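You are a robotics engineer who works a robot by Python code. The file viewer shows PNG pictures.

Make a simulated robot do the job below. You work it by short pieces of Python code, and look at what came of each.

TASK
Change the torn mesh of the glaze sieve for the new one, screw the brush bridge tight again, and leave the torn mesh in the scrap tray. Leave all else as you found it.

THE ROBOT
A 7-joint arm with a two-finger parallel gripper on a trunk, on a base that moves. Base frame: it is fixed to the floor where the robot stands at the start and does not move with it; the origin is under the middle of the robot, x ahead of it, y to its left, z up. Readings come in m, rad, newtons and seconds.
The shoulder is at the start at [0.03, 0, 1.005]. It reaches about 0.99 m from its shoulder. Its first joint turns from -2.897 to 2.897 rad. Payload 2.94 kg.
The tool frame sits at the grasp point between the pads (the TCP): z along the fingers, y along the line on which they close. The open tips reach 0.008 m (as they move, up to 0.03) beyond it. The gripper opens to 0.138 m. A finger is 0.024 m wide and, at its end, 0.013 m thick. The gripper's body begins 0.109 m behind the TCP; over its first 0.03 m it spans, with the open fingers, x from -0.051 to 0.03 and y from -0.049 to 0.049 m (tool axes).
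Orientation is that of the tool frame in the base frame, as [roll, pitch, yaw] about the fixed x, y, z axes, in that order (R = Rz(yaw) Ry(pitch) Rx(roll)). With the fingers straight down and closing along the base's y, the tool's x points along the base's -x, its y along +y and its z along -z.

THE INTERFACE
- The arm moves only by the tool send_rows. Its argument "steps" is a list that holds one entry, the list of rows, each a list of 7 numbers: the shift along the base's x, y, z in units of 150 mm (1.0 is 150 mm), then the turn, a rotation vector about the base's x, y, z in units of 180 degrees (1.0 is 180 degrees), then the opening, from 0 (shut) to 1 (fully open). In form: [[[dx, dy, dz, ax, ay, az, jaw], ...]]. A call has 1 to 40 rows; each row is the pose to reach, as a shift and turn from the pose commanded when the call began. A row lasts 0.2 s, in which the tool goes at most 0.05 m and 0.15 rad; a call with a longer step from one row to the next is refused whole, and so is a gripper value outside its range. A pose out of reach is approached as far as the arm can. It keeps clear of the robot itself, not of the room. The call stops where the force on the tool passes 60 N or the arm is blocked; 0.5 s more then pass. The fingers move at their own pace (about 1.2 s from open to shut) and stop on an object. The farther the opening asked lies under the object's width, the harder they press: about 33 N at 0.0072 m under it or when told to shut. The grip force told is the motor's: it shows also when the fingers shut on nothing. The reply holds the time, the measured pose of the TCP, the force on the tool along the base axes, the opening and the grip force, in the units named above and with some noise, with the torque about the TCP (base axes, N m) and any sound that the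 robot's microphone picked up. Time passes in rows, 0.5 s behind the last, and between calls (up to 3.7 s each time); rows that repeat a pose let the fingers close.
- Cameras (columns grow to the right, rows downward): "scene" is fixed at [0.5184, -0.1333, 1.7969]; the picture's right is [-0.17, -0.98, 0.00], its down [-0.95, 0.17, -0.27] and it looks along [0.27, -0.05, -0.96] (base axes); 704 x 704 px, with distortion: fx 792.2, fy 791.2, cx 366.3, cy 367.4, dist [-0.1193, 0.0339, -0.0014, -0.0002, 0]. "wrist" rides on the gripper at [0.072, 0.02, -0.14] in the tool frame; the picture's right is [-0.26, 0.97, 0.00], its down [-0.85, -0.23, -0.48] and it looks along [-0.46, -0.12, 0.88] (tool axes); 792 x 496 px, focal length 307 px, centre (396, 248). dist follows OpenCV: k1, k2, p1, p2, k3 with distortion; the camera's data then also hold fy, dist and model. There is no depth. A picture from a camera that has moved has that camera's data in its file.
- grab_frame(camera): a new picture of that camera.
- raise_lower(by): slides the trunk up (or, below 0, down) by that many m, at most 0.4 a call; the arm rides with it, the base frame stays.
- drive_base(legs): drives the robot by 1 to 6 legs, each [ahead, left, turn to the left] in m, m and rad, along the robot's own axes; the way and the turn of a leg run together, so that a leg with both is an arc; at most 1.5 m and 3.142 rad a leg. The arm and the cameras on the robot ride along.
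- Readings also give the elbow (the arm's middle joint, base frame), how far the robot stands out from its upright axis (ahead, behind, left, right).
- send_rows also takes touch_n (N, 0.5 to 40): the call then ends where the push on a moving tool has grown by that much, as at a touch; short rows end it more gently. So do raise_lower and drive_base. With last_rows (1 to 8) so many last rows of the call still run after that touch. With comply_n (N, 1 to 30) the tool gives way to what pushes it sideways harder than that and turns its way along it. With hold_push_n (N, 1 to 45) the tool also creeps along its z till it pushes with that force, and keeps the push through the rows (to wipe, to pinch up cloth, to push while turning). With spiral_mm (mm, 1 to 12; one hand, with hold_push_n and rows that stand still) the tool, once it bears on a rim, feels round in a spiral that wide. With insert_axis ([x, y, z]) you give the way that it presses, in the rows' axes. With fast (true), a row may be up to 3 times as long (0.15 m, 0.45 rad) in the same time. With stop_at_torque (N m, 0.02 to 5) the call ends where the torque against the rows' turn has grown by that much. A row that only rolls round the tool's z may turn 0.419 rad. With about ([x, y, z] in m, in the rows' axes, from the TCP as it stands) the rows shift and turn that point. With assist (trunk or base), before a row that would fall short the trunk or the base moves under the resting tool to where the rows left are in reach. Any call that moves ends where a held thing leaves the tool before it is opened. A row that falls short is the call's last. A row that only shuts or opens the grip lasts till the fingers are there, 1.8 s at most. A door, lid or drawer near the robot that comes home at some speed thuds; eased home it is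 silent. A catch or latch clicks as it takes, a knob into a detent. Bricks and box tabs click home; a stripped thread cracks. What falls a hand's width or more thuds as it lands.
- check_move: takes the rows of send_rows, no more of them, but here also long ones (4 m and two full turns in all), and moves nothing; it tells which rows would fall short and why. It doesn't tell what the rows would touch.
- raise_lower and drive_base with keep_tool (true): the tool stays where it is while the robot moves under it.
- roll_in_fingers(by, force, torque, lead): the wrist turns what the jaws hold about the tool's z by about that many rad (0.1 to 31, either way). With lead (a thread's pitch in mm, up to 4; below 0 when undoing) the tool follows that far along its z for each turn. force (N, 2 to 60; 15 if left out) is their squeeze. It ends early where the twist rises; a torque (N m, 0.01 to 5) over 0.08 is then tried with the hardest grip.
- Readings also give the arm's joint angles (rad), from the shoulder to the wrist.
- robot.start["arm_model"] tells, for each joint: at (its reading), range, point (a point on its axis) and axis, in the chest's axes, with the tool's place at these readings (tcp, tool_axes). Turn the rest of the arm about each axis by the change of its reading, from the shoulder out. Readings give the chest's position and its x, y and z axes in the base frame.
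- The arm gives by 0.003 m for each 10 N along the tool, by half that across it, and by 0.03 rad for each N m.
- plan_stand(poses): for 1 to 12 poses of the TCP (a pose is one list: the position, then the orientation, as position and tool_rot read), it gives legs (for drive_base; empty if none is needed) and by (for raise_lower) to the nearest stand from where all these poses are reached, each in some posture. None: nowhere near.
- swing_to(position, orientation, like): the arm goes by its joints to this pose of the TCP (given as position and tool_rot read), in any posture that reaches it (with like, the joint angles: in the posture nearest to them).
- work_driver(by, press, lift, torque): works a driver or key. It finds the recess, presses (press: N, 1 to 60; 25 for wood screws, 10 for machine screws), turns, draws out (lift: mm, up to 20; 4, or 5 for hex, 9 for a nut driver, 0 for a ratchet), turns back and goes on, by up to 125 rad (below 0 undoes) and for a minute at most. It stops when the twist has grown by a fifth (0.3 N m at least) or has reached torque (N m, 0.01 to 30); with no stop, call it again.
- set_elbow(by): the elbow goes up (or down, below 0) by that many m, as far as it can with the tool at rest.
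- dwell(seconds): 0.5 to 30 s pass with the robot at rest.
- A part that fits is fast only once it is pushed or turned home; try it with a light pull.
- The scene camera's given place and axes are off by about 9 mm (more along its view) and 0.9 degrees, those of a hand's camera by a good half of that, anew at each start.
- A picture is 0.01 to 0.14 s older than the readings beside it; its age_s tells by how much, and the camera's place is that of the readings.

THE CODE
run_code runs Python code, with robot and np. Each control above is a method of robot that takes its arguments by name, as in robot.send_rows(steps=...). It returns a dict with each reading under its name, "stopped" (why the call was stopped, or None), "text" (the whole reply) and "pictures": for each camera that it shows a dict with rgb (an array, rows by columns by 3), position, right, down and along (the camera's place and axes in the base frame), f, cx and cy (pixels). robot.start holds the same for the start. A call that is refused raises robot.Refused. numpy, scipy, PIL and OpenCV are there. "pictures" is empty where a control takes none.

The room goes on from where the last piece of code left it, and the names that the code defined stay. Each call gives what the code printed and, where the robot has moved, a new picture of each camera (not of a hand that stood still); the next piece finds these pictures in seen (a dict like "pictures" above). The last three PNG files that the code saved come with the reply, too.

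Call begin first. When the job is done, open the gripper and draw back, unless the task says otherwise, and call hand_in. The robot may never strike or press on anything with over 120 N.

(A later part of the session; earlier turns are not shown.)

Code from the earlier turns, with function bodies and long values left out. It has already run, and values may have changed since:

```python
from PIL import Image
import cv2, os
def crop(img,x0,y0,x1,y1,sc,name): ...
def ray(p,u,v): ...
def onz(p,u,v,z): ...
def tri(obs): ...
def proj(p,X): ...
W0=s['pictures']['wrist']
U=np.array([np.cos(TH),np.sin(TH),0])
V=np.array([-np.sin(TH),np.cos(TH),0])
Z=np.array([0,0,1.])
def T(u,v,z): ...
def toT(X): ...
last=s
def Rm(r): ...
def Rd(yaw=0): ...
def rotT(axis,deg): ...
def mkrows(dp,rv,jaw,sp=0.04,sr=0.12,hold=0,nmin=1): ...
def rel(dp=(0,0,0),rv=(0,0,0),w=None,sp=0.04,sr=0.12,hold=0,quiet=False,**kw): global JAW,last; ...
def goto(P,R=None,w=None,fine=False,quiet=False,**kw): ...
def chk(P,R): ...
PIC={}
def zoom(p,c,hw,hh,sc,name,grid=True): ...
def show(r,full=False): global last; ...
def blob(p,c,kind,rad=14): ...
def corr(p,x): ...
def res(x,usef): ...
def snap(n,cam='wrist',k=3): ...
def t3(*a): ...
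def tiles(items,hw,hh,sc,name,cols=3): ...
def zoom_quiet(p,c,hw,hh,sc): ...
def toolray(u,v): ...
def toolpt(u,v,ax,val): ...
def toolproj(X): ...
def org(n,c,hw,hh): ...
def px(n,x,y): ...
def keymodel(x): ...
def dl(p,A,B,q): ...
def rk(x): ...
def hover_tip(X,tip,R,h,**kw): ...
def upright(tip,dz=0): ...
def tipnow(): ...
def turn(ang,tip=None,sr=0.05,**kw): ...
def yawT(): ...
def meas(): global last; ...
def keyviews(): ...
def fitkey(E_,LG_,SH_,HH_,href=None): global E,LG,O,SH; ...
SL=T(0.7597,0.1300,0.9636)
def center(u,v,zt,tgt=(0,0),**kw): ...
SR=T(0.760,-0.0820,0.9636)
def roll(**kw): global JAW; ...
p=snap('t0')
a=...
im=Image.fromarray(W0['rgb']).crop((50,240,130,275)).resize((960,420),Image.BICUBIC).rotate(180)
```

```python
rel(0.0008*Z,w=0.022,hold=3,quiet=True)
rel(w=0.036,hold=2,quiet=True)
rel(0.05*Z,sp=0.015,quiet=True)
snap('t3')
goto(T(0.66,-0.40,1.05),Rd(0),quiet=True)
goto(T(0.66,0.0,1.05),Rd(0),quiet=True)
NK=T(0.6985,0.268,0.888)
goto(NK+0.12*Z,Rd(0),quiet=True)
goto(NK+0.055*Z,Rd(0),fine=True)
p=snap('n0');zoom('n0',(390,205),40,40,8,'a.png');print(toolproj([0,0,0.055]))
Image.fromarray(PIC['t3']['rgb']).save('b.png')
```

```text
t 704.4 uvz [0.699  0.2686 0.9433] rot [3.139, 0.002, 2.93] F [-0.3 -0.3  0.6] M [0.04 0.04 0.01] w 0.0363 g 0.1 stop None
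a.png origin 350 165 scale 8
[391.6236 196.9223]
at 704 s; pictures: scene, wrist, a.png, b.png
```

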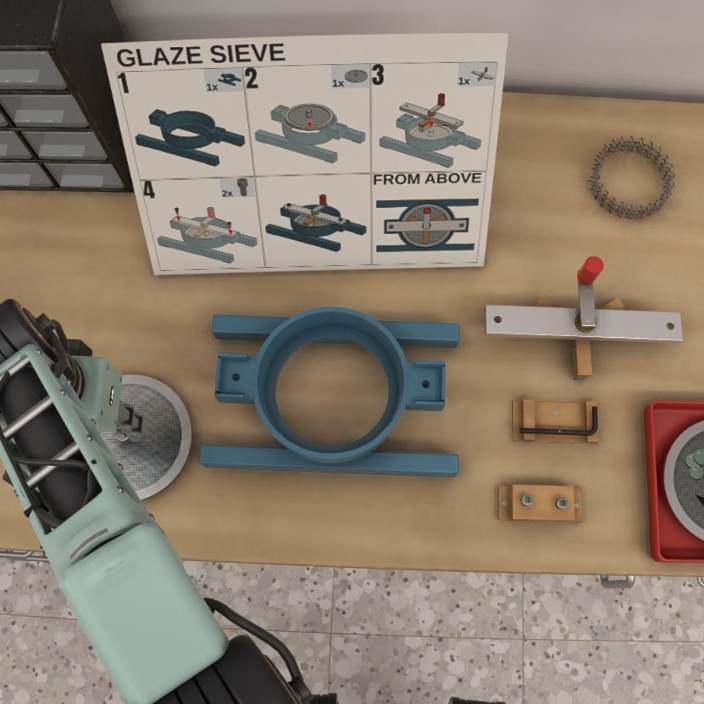

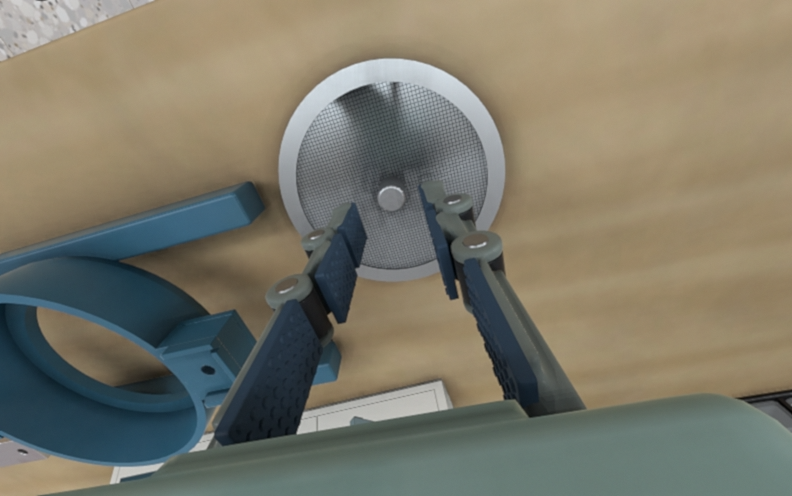

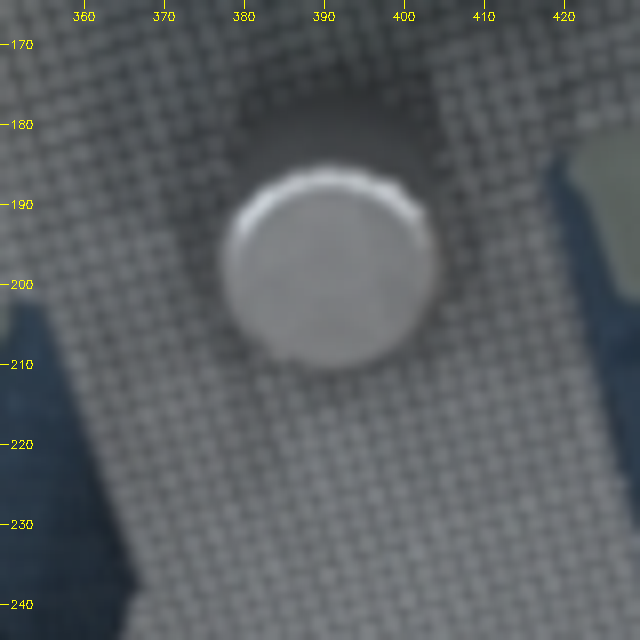

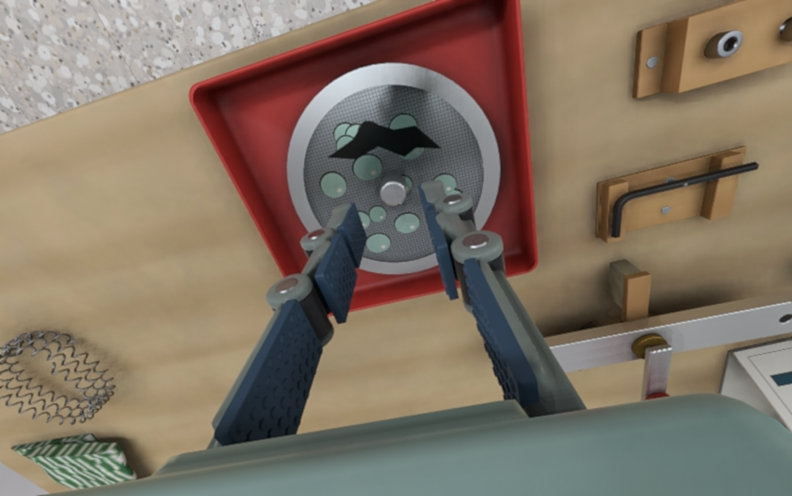

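```python
center(390.7,197.9,0.055)
r=rel(-0.0385*Z,sp=0.004,touch_n=3)
rel(w=0.024,hold=2,quiet=True)
rel(w=0.0,hold=5)
r=rel(0.01*Z,sp=0.003,touch_n=8)
rel(0.11*Z,sp=0.02,quiet=True)
goto(T(0.7595,0.024,1.025),Rd(0),sp=0.025,quiet=True)
goto(T(0.7595,0.024,1.0105),Rd(0),fine=True)
p=snap('n1')
def edges(p):
    g=cv2.cvtColor(p['rgb'],cv2.COLOR_RGB2GRAY);return cv2.Canny(g,40,100)
a=p['rgb'].copy();a[edges(PIC['m4'])>0]=(255,0,0)
Image.fromarray(a[0:340,180:620]).resize((1320,1020),Image.NEAREST).save('a.png')
```

```text
shift tool [-0.0005 -0.0008 -0.    ]
t 705.1 uvz [0.7001 0.2666 0.9444] rot [3.139, 0.002, 2.93] F [-0.4  0.  -0.5] M [0.03 0.03 0.01] w 0.0363 g 0.0 stop None
   > mean force: [0.45, -0.33, 0.19]
t 707.8 uvz [0.7005 0.2681 0.9044] rot [3.141, 0.002, 2.93] F [ 0.2 -0.5  0.5] M [0.01 0.03 0.01] w 0.0363 g 0.0 stop None
t 710.5 uvz [0.7004 0.268  0.9044] rot [3.139, 0.002, 2.93] F [ 0.2 -0.7  0.8] M [ 0.02 -0.01 -0.01] w 0.018 g 33.1 stop None
   > mean force: [0.03, -0.3, 0.16]
t 711.7 uvz [0.7004 0.2695 0.9137] rot [3.139, 0.002, 2.93] F [-0.3 -0.3 -1.4] M [0.02 0.01 0.  ] w 0.018 g 33.1 stop None
t 717.0 uvz [0.7601 0.0255 1.0098] rot [3.141, 0.003, 2.93] F [-0.   0.2 -2.4] M [-0.03  0.01  0.01] w 0.018 g 32.6 stop None
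at 717 s; pictures: scene, wrist, a.png
```

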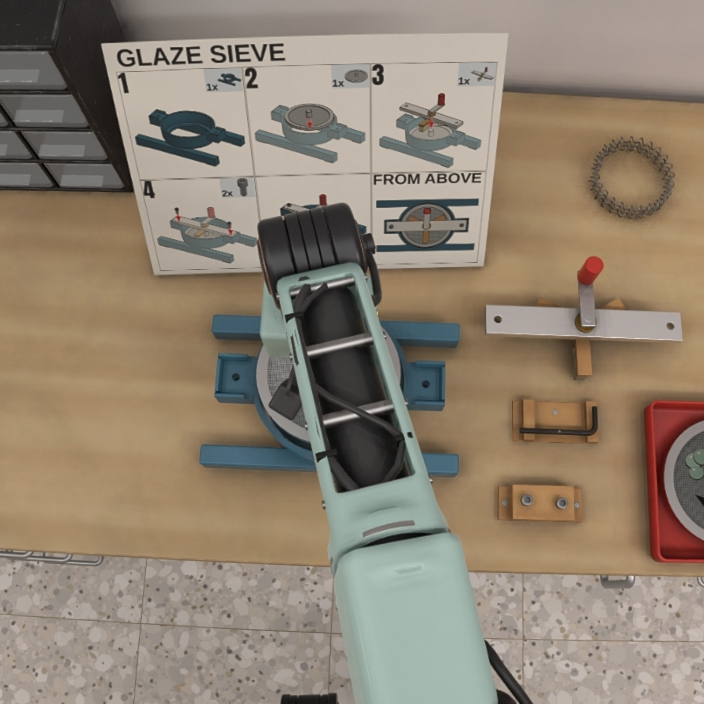

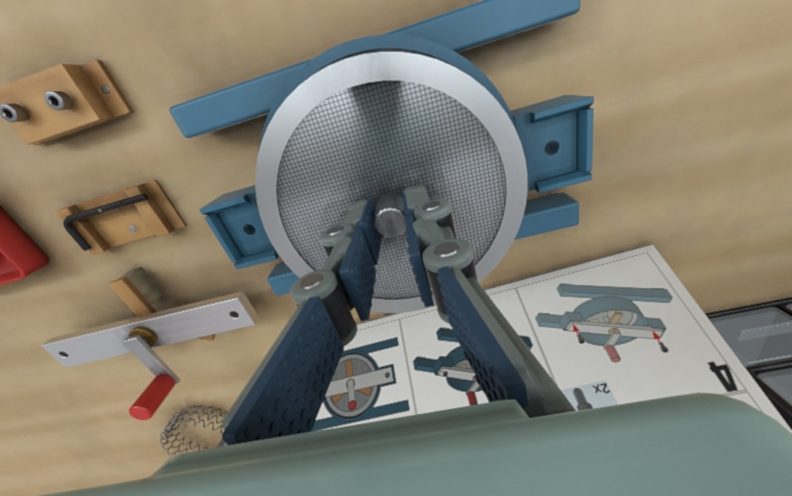

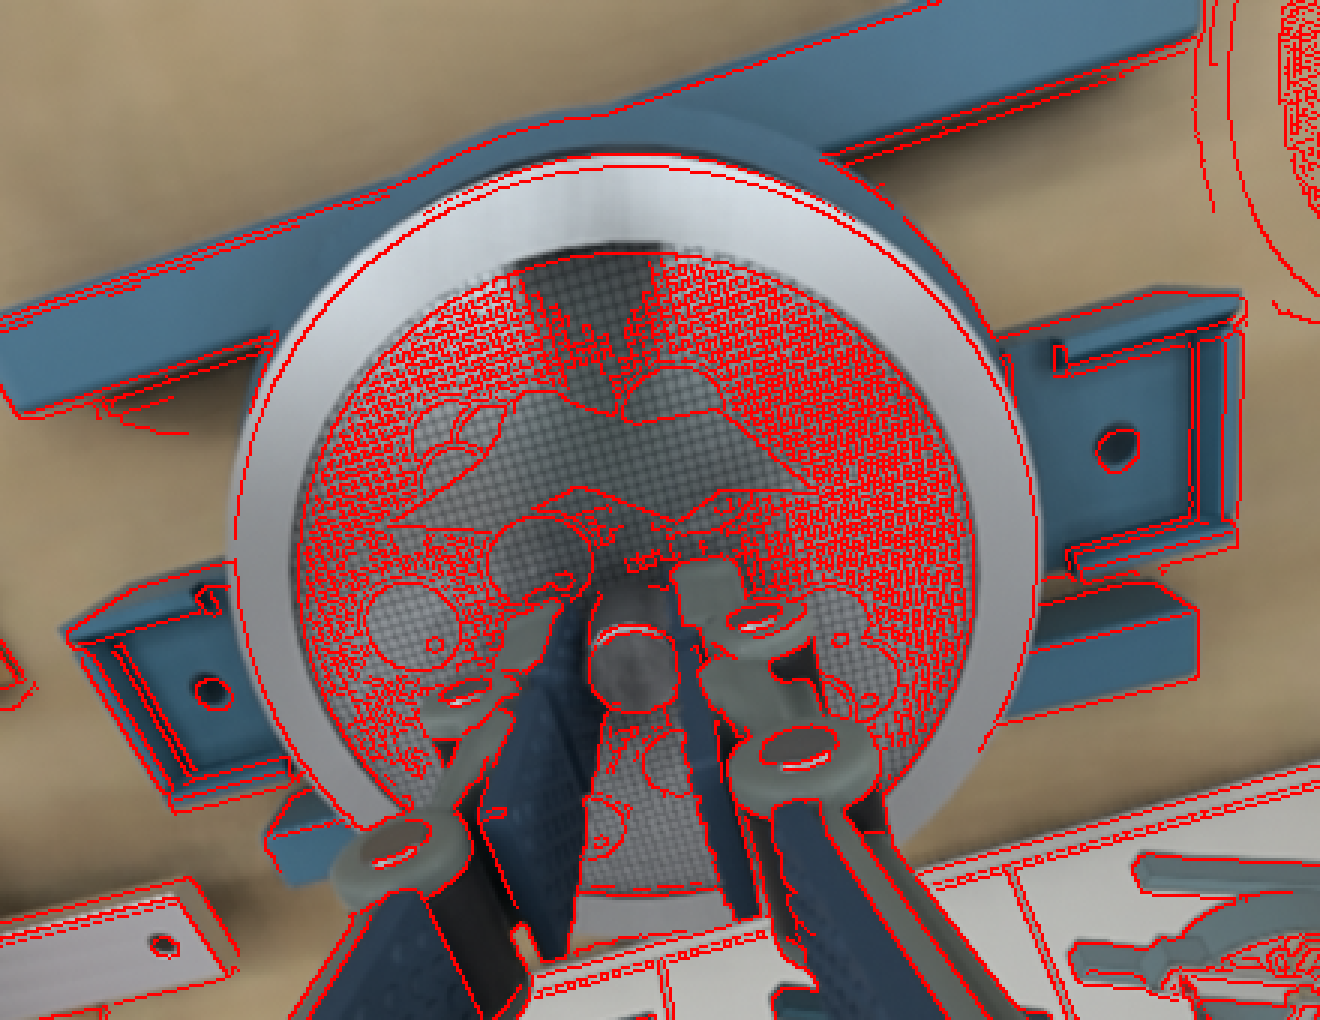

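```python
rel(-0.0005*V,quiet=True)
r=rel(-0.07*Z,sp=0.002,touch_n=3)
r=rel(hold=3)
p=snap('n2')
a=p['rgb'].copy();a[edges(PIC['m3'])>0]=(255,0,0)
Image.fromarray(a[0:380,150:650]).resize((1250,950),Image.NEAREST).save('a.png')
```

```text
t 724.7 uvz [0.7606 0.0238 0.9477] rot [3.141, 0.004, 2.93] F [-1.   0.1 -0.7] M [-0.03 -0.03  0.  ] w 0.018 g 32.6 stop stopped in row 33: the force on the tool changed by as much as was asked; the commanded pose now lies on the row's line, as far along as the tool got
   > stopped in row 33: the force on the tool changed by as much as was asked; the commanded pose now lies on the row's line, as far along as the tool got
t 725.6 uvz [0.7606 0.0238 0.9477] rot [3.141, 0.004, 2.93] F [0.7 0.6 0.6] M [-0.01  0.01  0.  ] w 0.018 g 33.2 stop None
   > mean force: [-0.28, 0.29, 0.17]
at 726 s; pictures: scene, wrist, a.png
```

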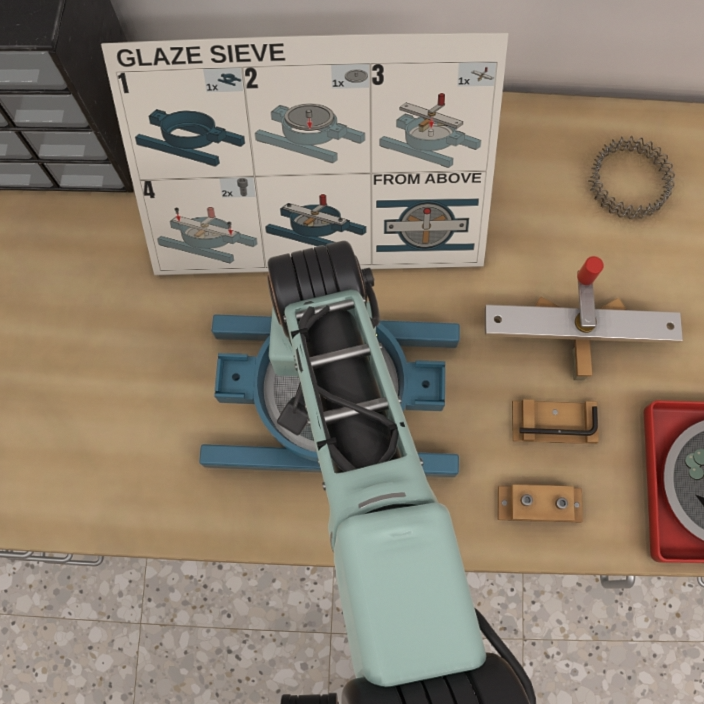

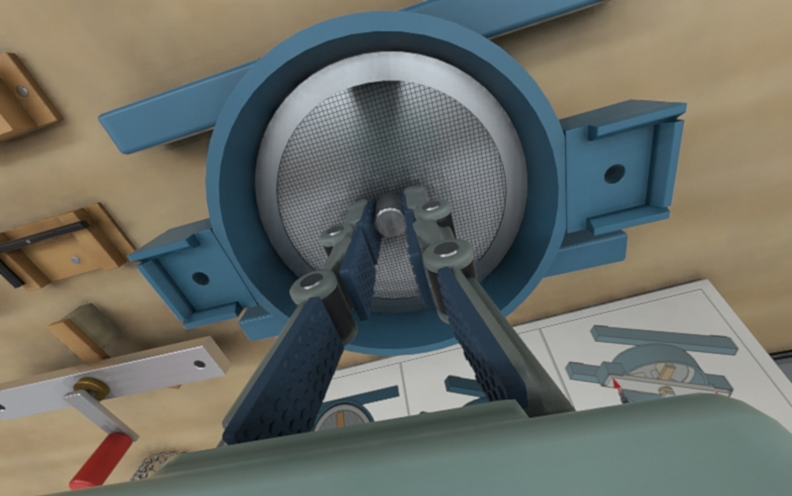

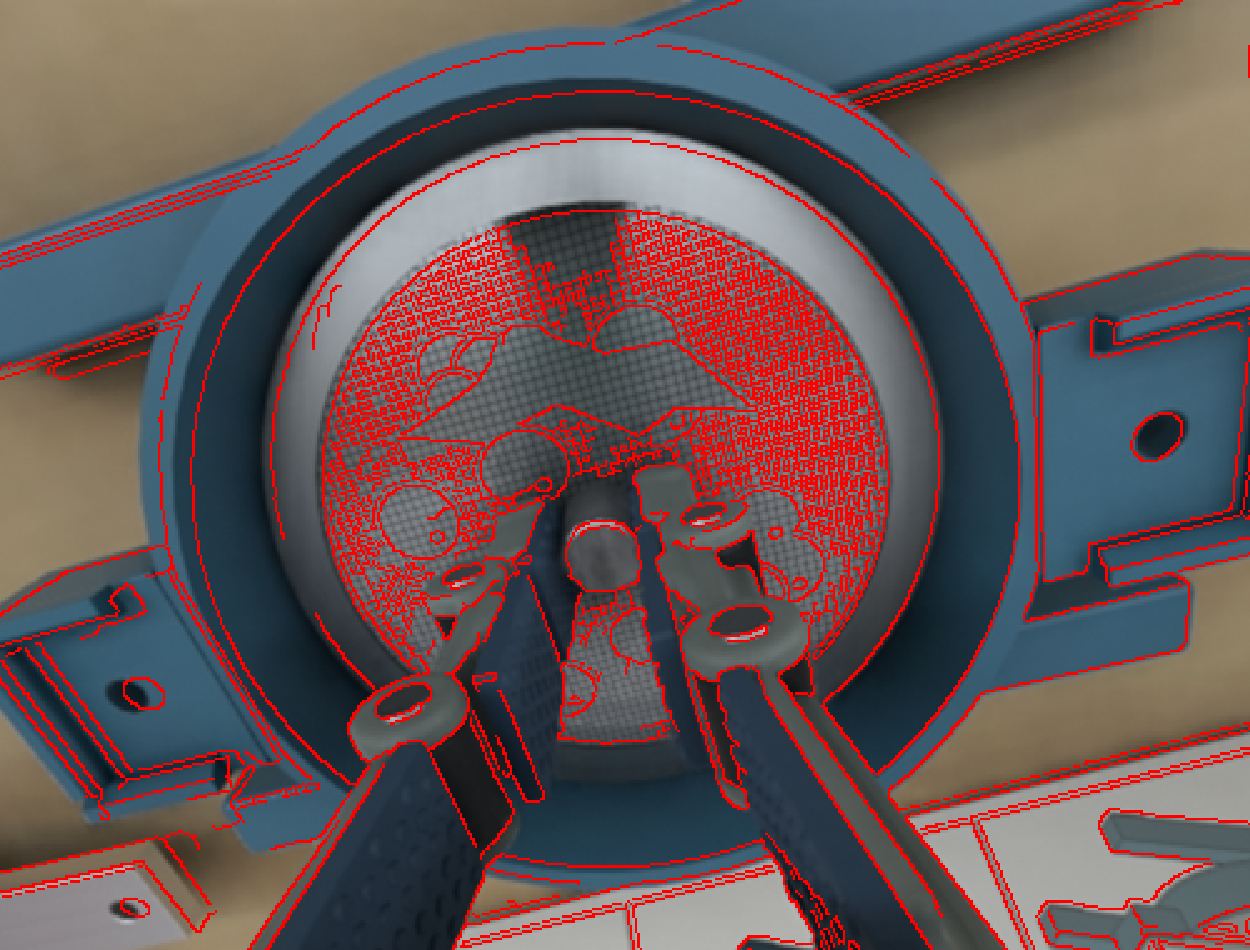

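```python
r=rel(-0.002*Z,sp=0.0005,hold=3)
rel(0.0015*Z,w=0.022,hold=3,quiet=True)
rel(w=0.036,hold=2,quiet=True)
rel(0.04*Z,sp=0.015,quiet=True)
snap('n3')
goto(T(0.76,0.0,1.06),Rd(0),w=0.052,quiet=True)
PBP=T(0.8547,-0.2455,0.9185)
goto(PBP+0.13*Z,Rd(-90),quiet=True)
goto(PBP+0.085*Z,Rd(-90),fine=True)
p=snap('b8')
def overlay(n,ref,box,sc,name):
    a=PIC[n]['rgb'].copy();x0,y0,x1,y1=box
    a=np.array(Image.fromarray(a[y0:y1,x0:x1]).resize((int((x1-x0)*sc),int((y1-y0)*sc)),Image.BICUBIC))
    b=np.array(Image.fromarray(PIC[ref]['rgb'][y0:y1,x0:x1]).resize((a.shape[1],a.shape[0]),Image.BICUBIC))
    e=cv2.Canny(cv2.GaussianBlur(cv2.cvtColor(b,cv2.COLOR_RGB2GRAY),(0,0),1.0),15,45)
    a[e>0]=(255,0,0);Image.fromarray(a).save(name)
overlay('b8','b7',(270,0,540,340),3,'a.png')
Image.fromarray(PIC['n3']['rgb']).save('b.png')
```

```text
t 727.1 uvz [0.7606 0.0238 0.9477] rot [3.141, 0.004, 2.93] F [-0.6  0.4  4.9] M [ 0.02  0.06 -0.02] w 0.018 g 32.8 stop None
   > mean force: [-0.38, 0.18, 3.79]
t 735.8 uvz [ 0.8565 -0.2452  1.004 ] rot [3.139, 0.0, 1.357] F [-1.1 -0.1  0.7] M [0.01 0.01 0.01] w 0.0518 g 0.1 stop None
at 736 s; pictures: scene, wrist, a.png, b.png
```

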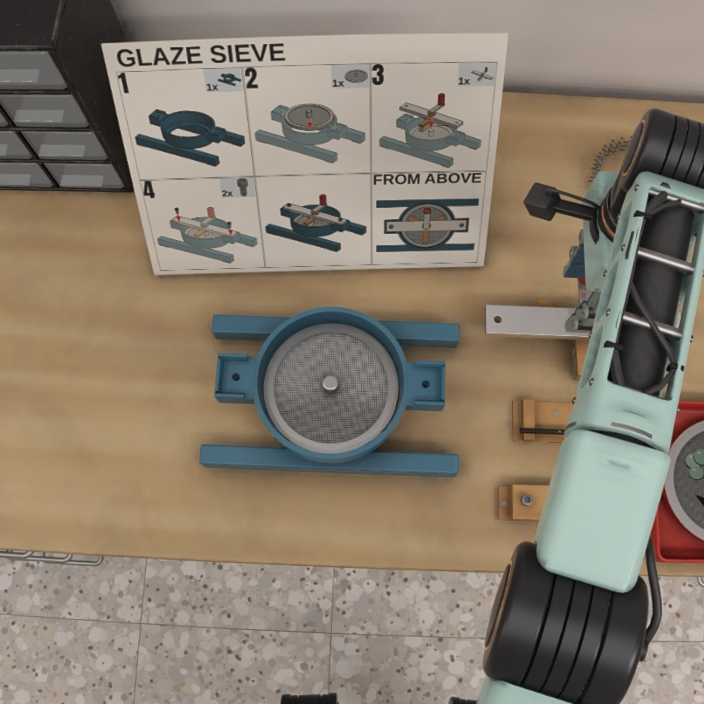

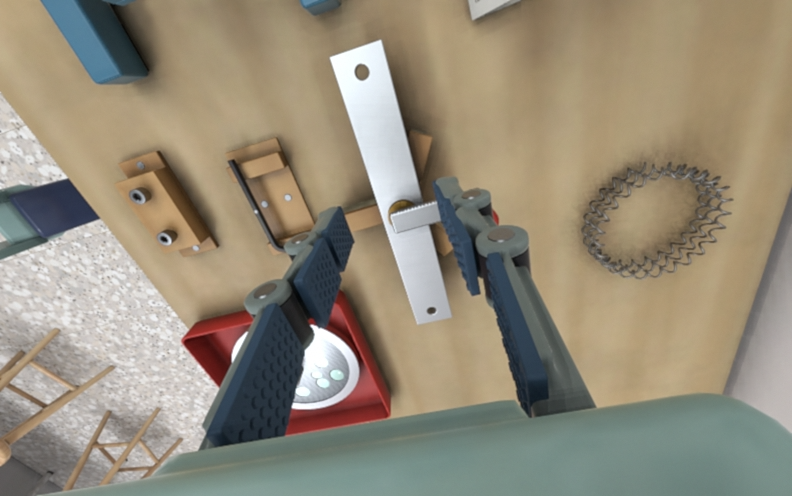

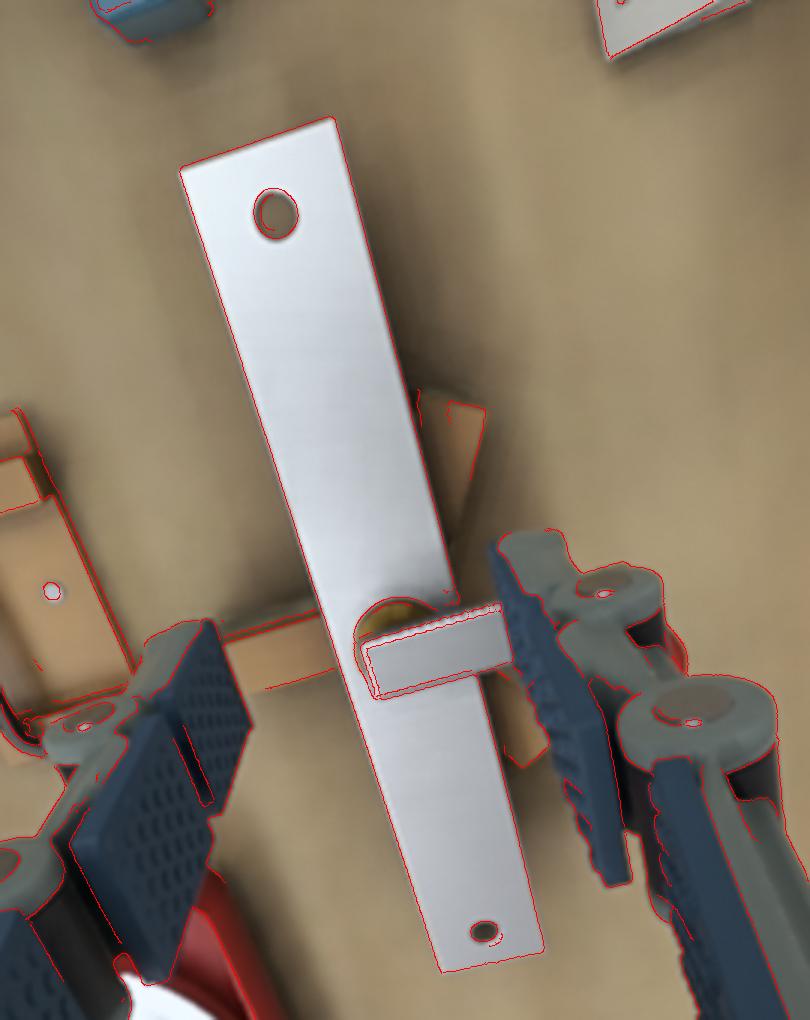

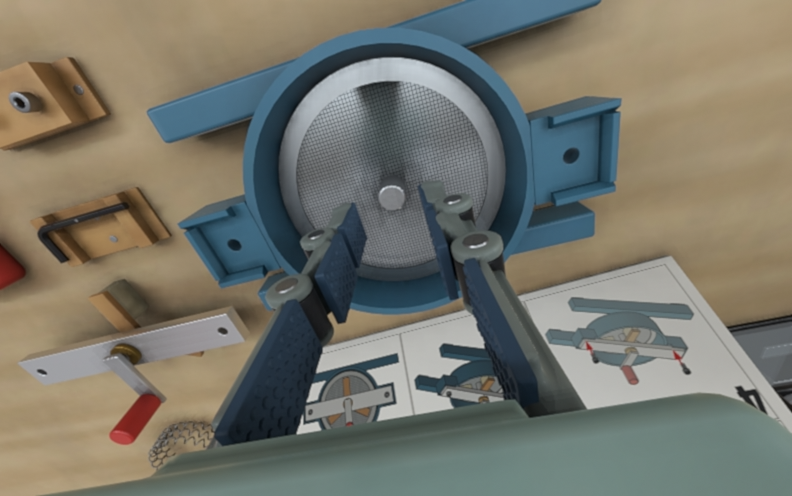

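```python
r=rel(-0.085*Z,sp=0.005,touch_n=3)
rel(w=0.042,hold=2,quiet=True)
rel(w=0.02,hold=5)
r=rel(0.012*Z,sp=0.003,touch_n=12)
rel(0.125*Z,sp=0.02,quiet=True)
goto(T(0.78,-0.15,1.057),Rd(-90),sp=0.02,quiet=True)
goto(T(0.7594,0.0545,1.057),Rd(-90),sp=0.02,quiet=True)
goto(T(0.7594,0.0545,1.03),Rd(-90),fine=True,sp=0.01)
p=snap('b9')
overlay('b9','b3',(250,0,570,420),2.5,'a.png')
```

```text
t 739.7 uvz [ 0.8547 -0.2446  0.9203] rot [3.137, 0.0, 1.357] F [-0.2 -0.   0.9] M [ 0.03 -0.01 -0.01] w 0.0518 g 0.0 stop None
t 742.4 uvz [ 0.8547 -0.2446  0.92  ] rot [3.138, -0.001, 1.361] F [ 0.4 -0.8 -1.4] M [ 0.04  0.09 -0.01] w 0.0358 g 32.7 stop None
   > mean force: [0.19, -0.05, 0.26]
t 744.1 uvz [ 0.8546 -0.2447  0.9312] rot [3.138, -0.005, 1.362] F [-0.4 -0.5 -5.2] M [ 0.14  0.01 -0.02] w 0.0358 g 32.4 stop None
t 752.0 uvz [0.7592 0.0543 1.0308] rot [3.14, 0.002, 1.364] F [ 0.3 -0.1 -4.6] M [ 0.13  0.01 -0.01] w 0.0358 g 32.7 stop None
at 752 s; pictures: scene, wrist, a.png
```

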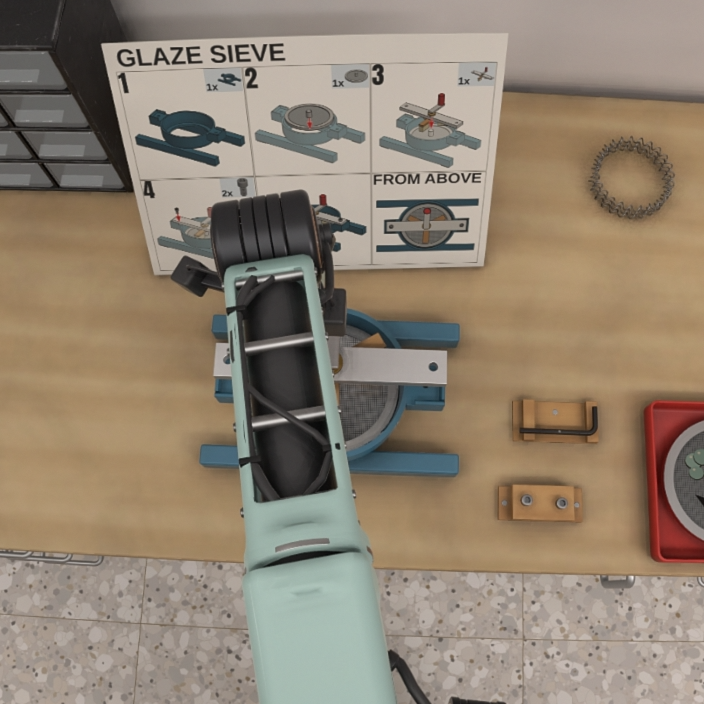

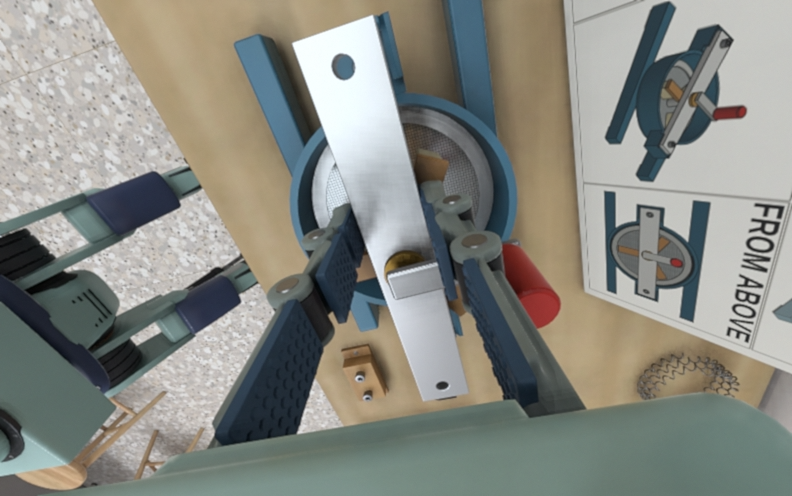

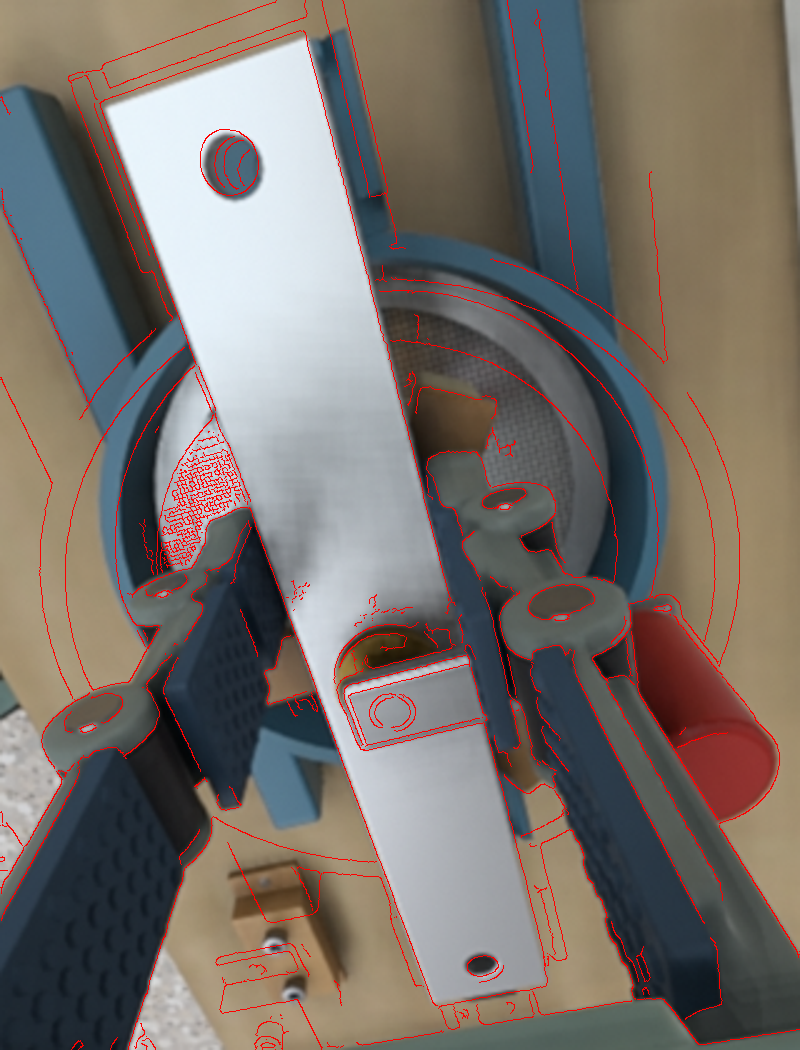

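```python
rel((0,0,0),-0.005*Z,quiet=True)
r=rel(-0.048*Z,sp=0.003,touch_n=3,hold=1)
p=snap('b10')
overlay('b10','b3',(260,0,430,130),6,'a.png')
overlay('b10','b3',(380,310,500,420),7,'b.png')
```

```text
t 756.3 uvz [0.76   0.0544 0.9829] rot [3.14, 0.002, 1.364] F [-0.4 -1.1 -2.9] M [ 0.16  0.   -0.01] w 0.0358 g 32.9 stop None
at 756 s; pictures: scene, wrist, a.png, b.png
```

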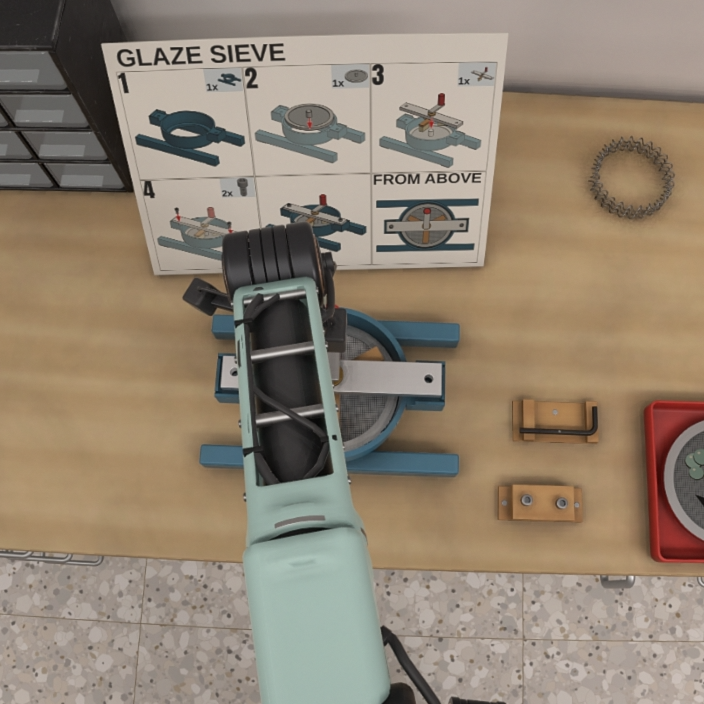

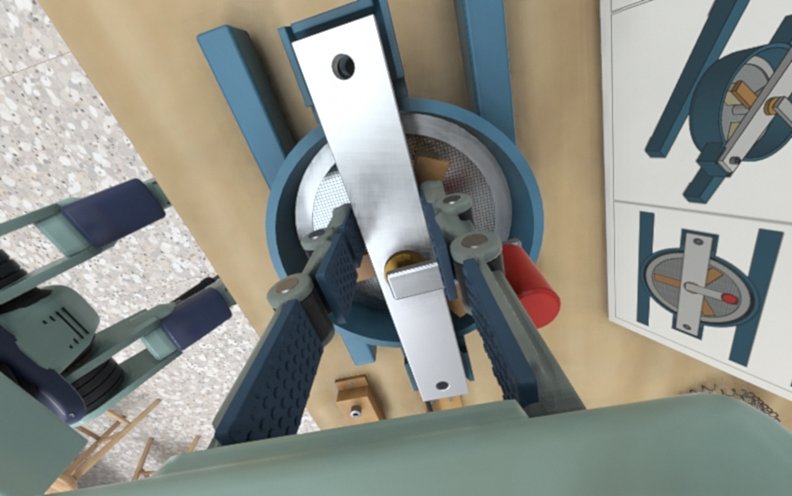

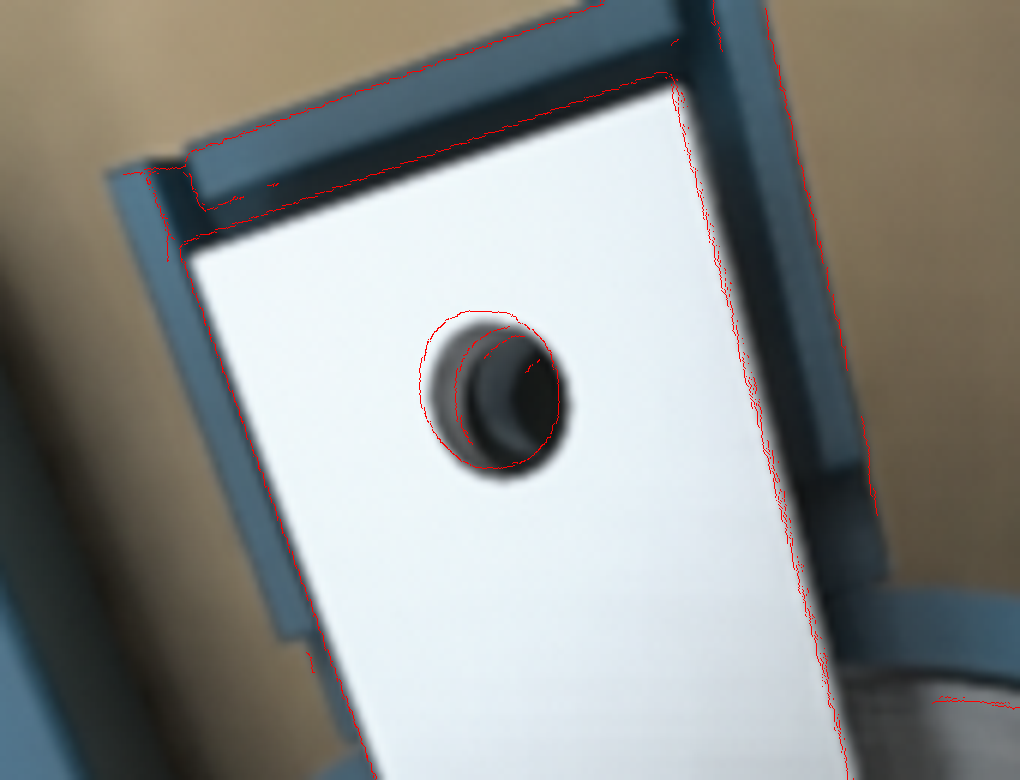

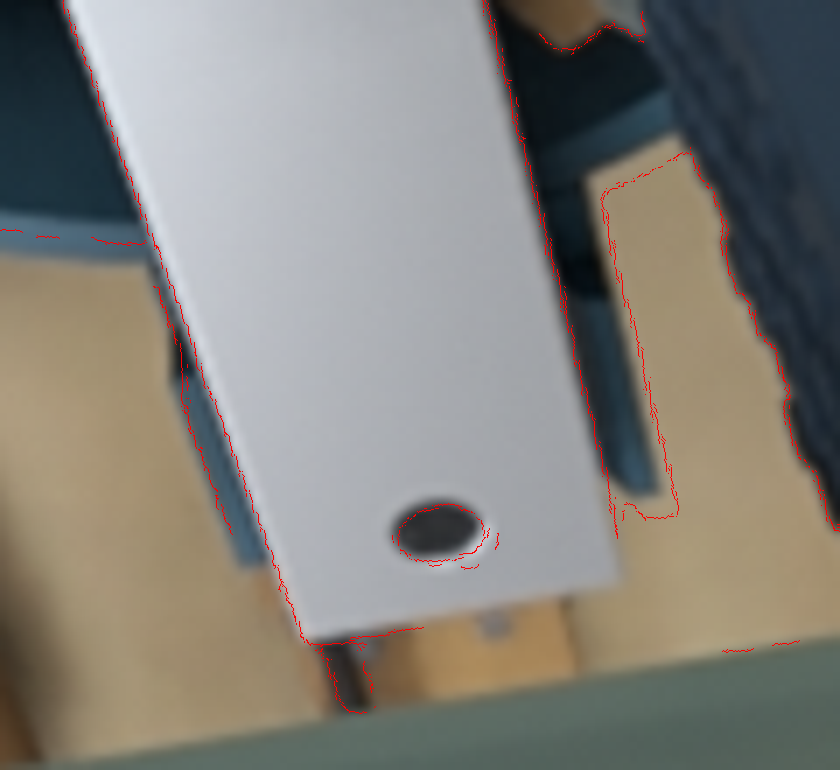

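```python
rel(0.001*V-0.0005*U,-0.007*Z,hold=2)
p=snap('b11')
r=rel(-0.013*Z,sp=0.001,touch_n=5)
r=rel(hold=3)
p=snap('b12')
overlay('b12','b2',(260,0,430,130),6,'a.png')
overlay('b12','b2',(380,310,500,420),7,'b.png')
```

```text
t 756.9 uvz [0.7592 0.0547 0.9826] rot [-3.141, -0.002, 1.355] F [ 0.2  0.4 -4.6] M [0.1  0.02 0.01] w 0.0358 g 32.4 stop None
   > mean force: [0.23, 0.02, -4.07]
t 760.1 uvz [0.7591 0.055  0.9736] rot [3.139, -0.001, 1.357] F [ 0.4 -0.2 -2.4] M [-0.01 -0.07  0.04] w 0.0358 g 32.5 stop stopped in row 13: the force on the tool changed by as much as was asked; the commanded pose now lies on the row's line, as far along as the tool got
   > stopped in row 13: the force on the tool changed by as much as was asked; the commanded pose now lies on the row's line, as far along as the tool got
t 760.9 uvz [0.7595 0.055  0.9736] rot [3.139, 0.0, 1.353] F [ 1.6 -0.1 -2.6] M [0.01 0.03 0.22] w 0.0358 g 32.8 stop None
   > mean force: [0.55, 0.0, -2.62]
at 761 s; pictures: scene, wrist, a.png, b.png
```

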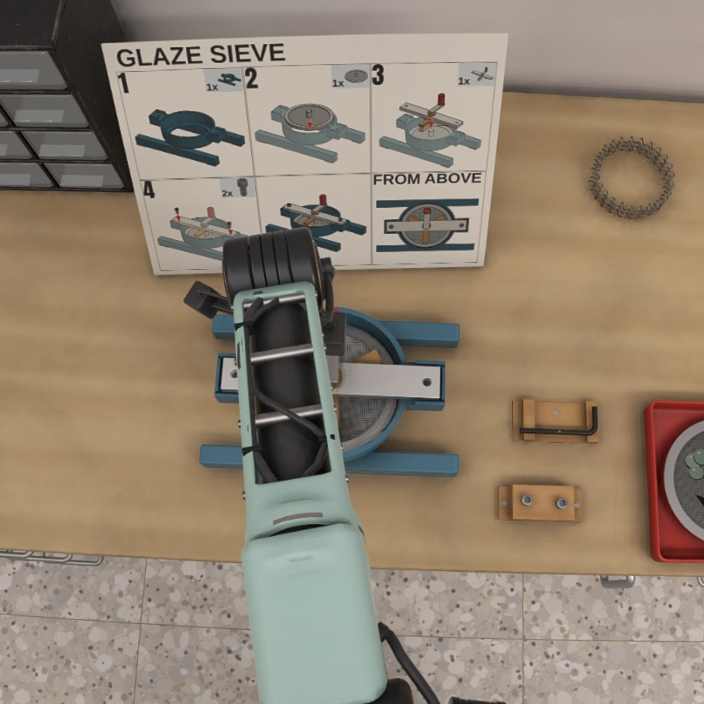

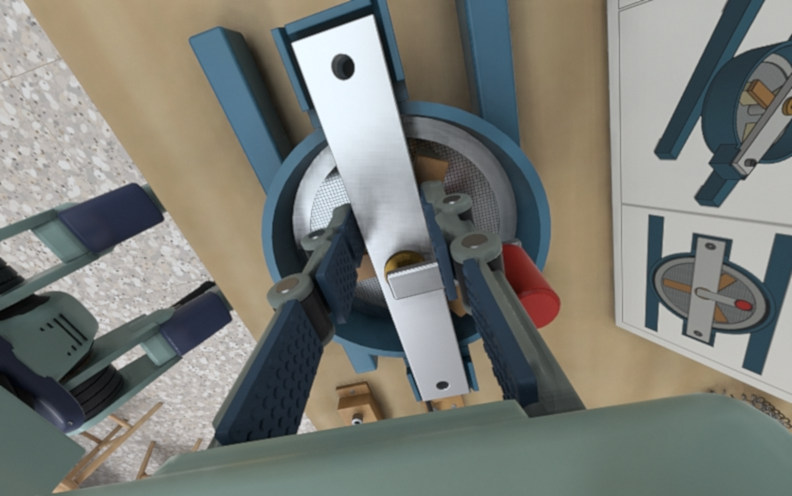

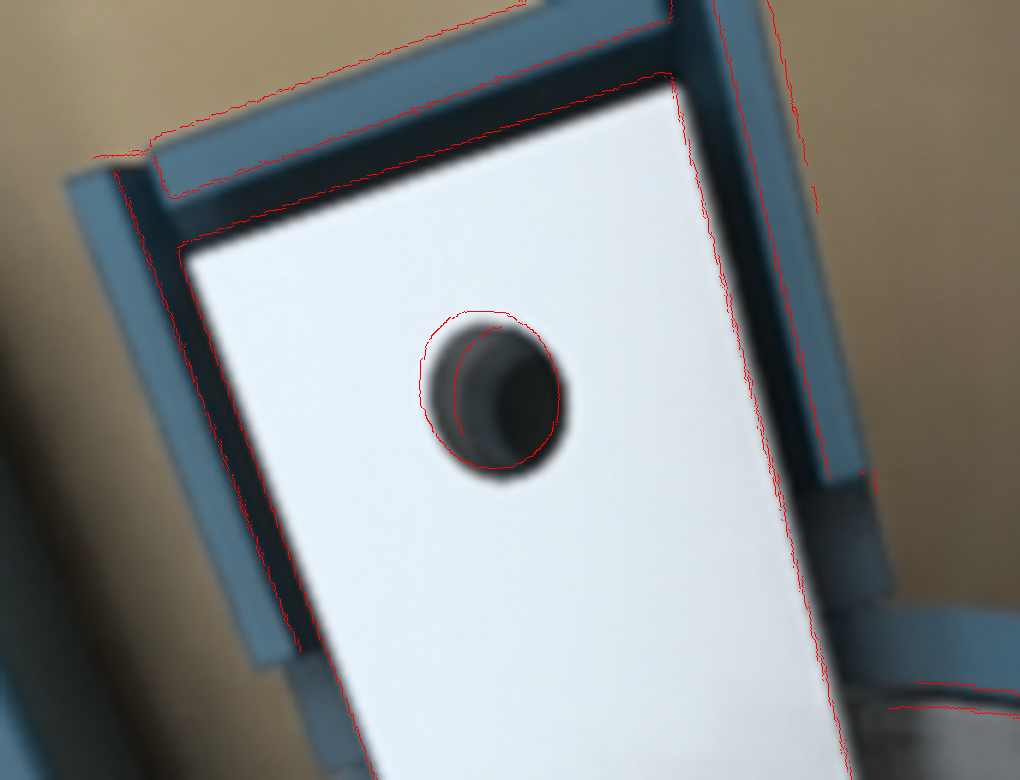

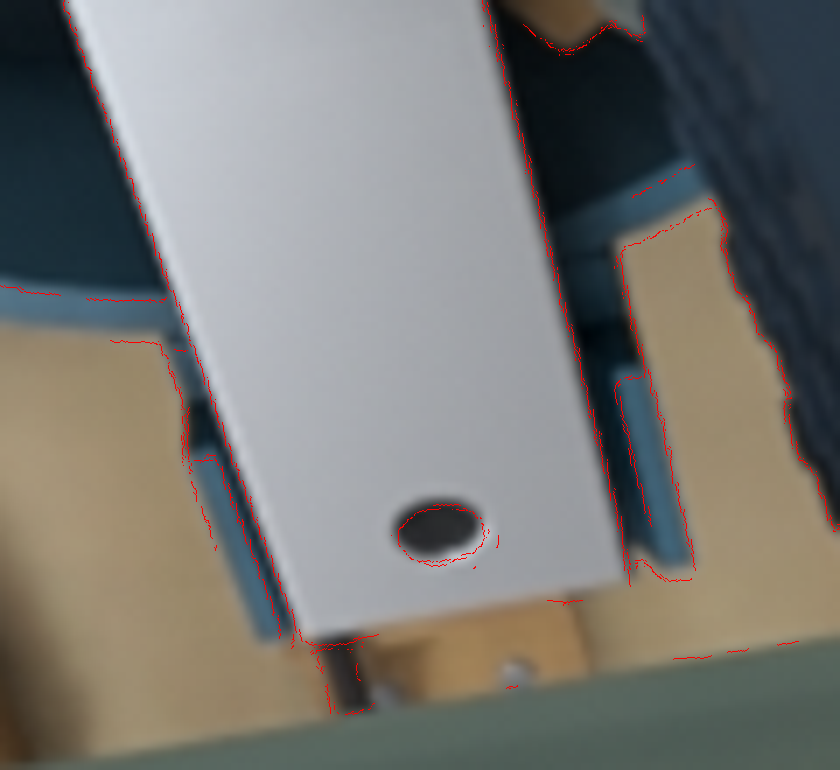

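```python
rel(-0.0004*U,0.004*Z,hold=3)
r=rel(-0.002*Z,sp=0.0005,hold=3)
p=snap('b13')
overlay('b13','b2',(260,0,430,130),6,'a.png')
overlay('b13','b2',(380,310,500,420),7,'b.png')
```

```text
t 761.8 uvz [0.7591 0.055  0.9736] rot [3.139, -0.001, 1.355] F [ 1.6  1.4 -1.4] M [-0.03 -0.03  0.25] w 0.0358 g 32.9 stop None
   > mean force: [2.4, 1.52, -2.86]
t 763.3 uvz [0.759  0.0549 0.9736] rot [3.138, -0.001, 1.355] F [2.  1.9 1.3] M [0.02 0.05 0.25] w 0.0358 g 32.9 stop None
   > mean force: [2.62, 1.62, 1.0]
at 763 s; pictures: scene, wrist, a.png, b.png
```

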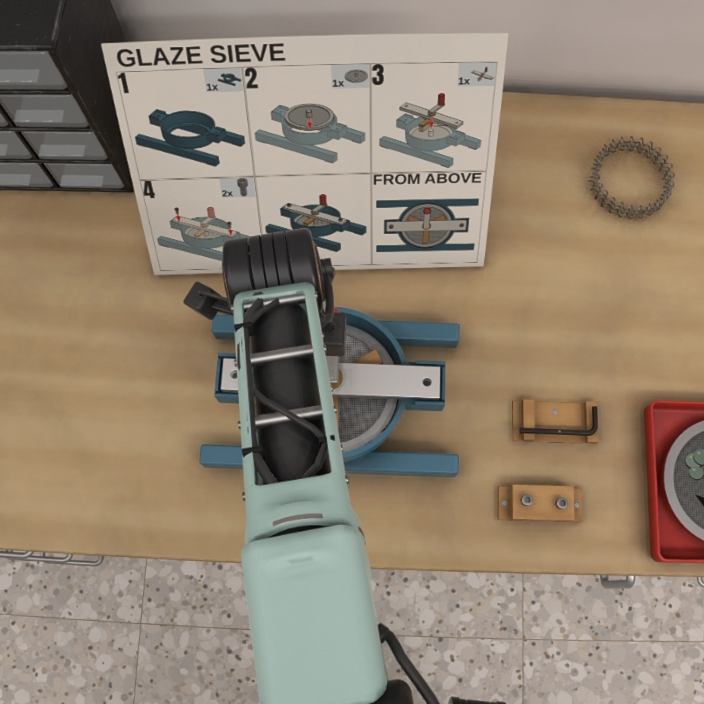

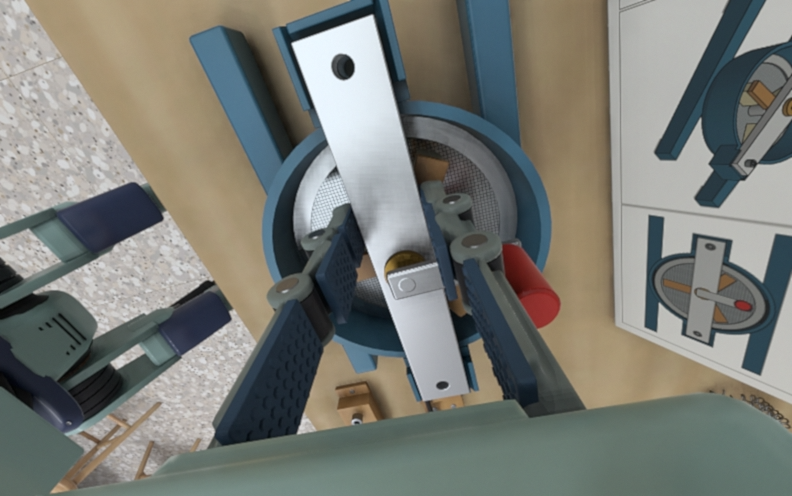

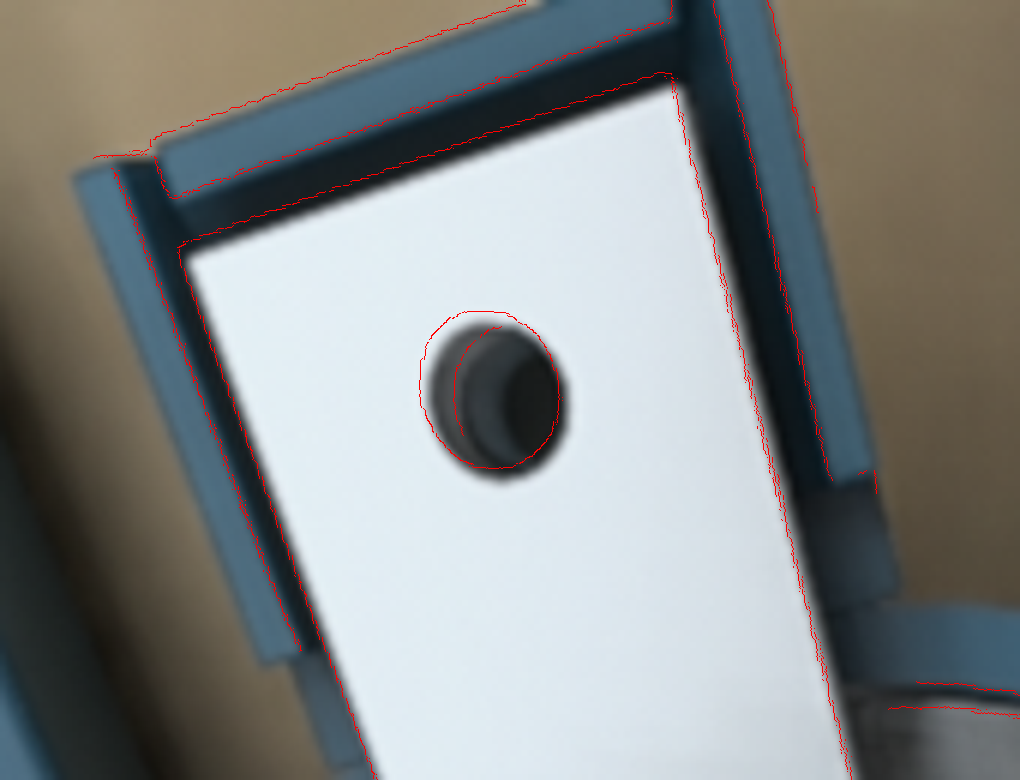

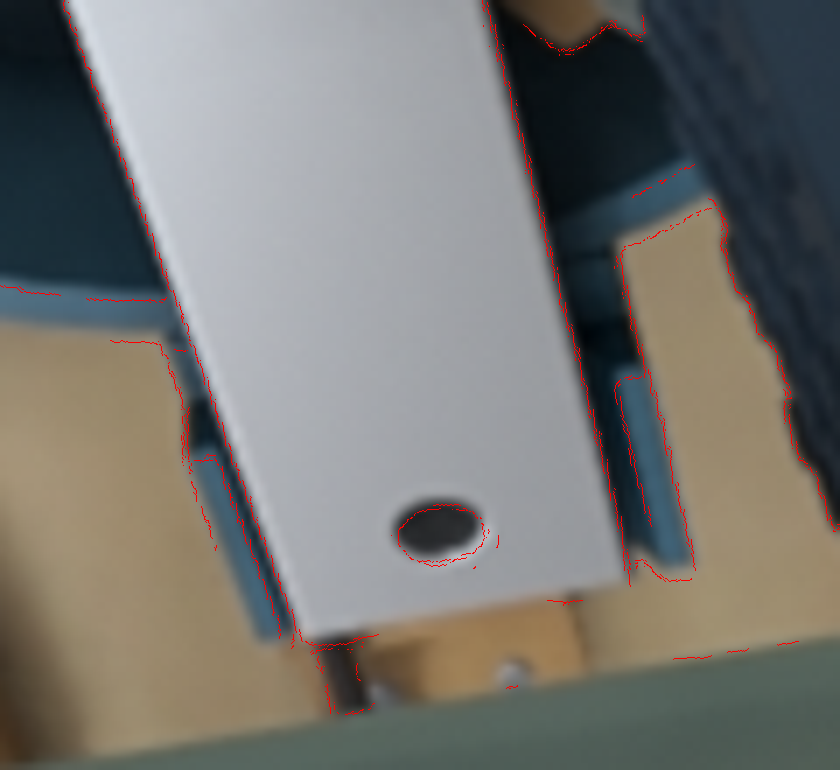

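```python
rel(w=0.04,hold=3)
rel(w=0.052,hold=2,quiet=True)
r=rel(0.09*Z,sp=0.008,touch_n=3)
# camera straight above each hole: camera sits at tool (0.062,0.021)
def camover(X,R,h):
    c=R@np.array([0.0622,0.0209,0]);P=X-c;P[2]=h;return P
goto(camover(SL,Rd(-90),1.06),Rd(-90),w=0.08,hold=3,quiet=True);snap('b14')
goto(T(0.75,0.0,1.08),Rd(0),quiet=True)
goto(camover(SR,Rd(90),1.06),Rd(90),hold=3,quiet=True);snap('b15')
tiles([('b14',SL-0.008*Z),('b15',SR-0.008*Z)],40,40,8,'a.png',2)
```

```text
t 765.1 uvz [0.759  0.055  0.9735] rot [3.139, -0.001, 1.357] F [-0.7 -0.   0.6] M [-0.01 -0.02  0.  ] w 0.0408 g 0.0 stop None
   > mean force: [0.14, 0.03, -0.4]
t 770.2 uvz [0.7574 0.0541 1.0621] rot [3.139, -0.001, 1.357] F [ 0.2 -0.1 -0.3] M [-0.01 -0.02  0.02] w 0.0525 g 0.0 stop None
at 778 s; pictures: scene, wrist, _z.png, a.png
```

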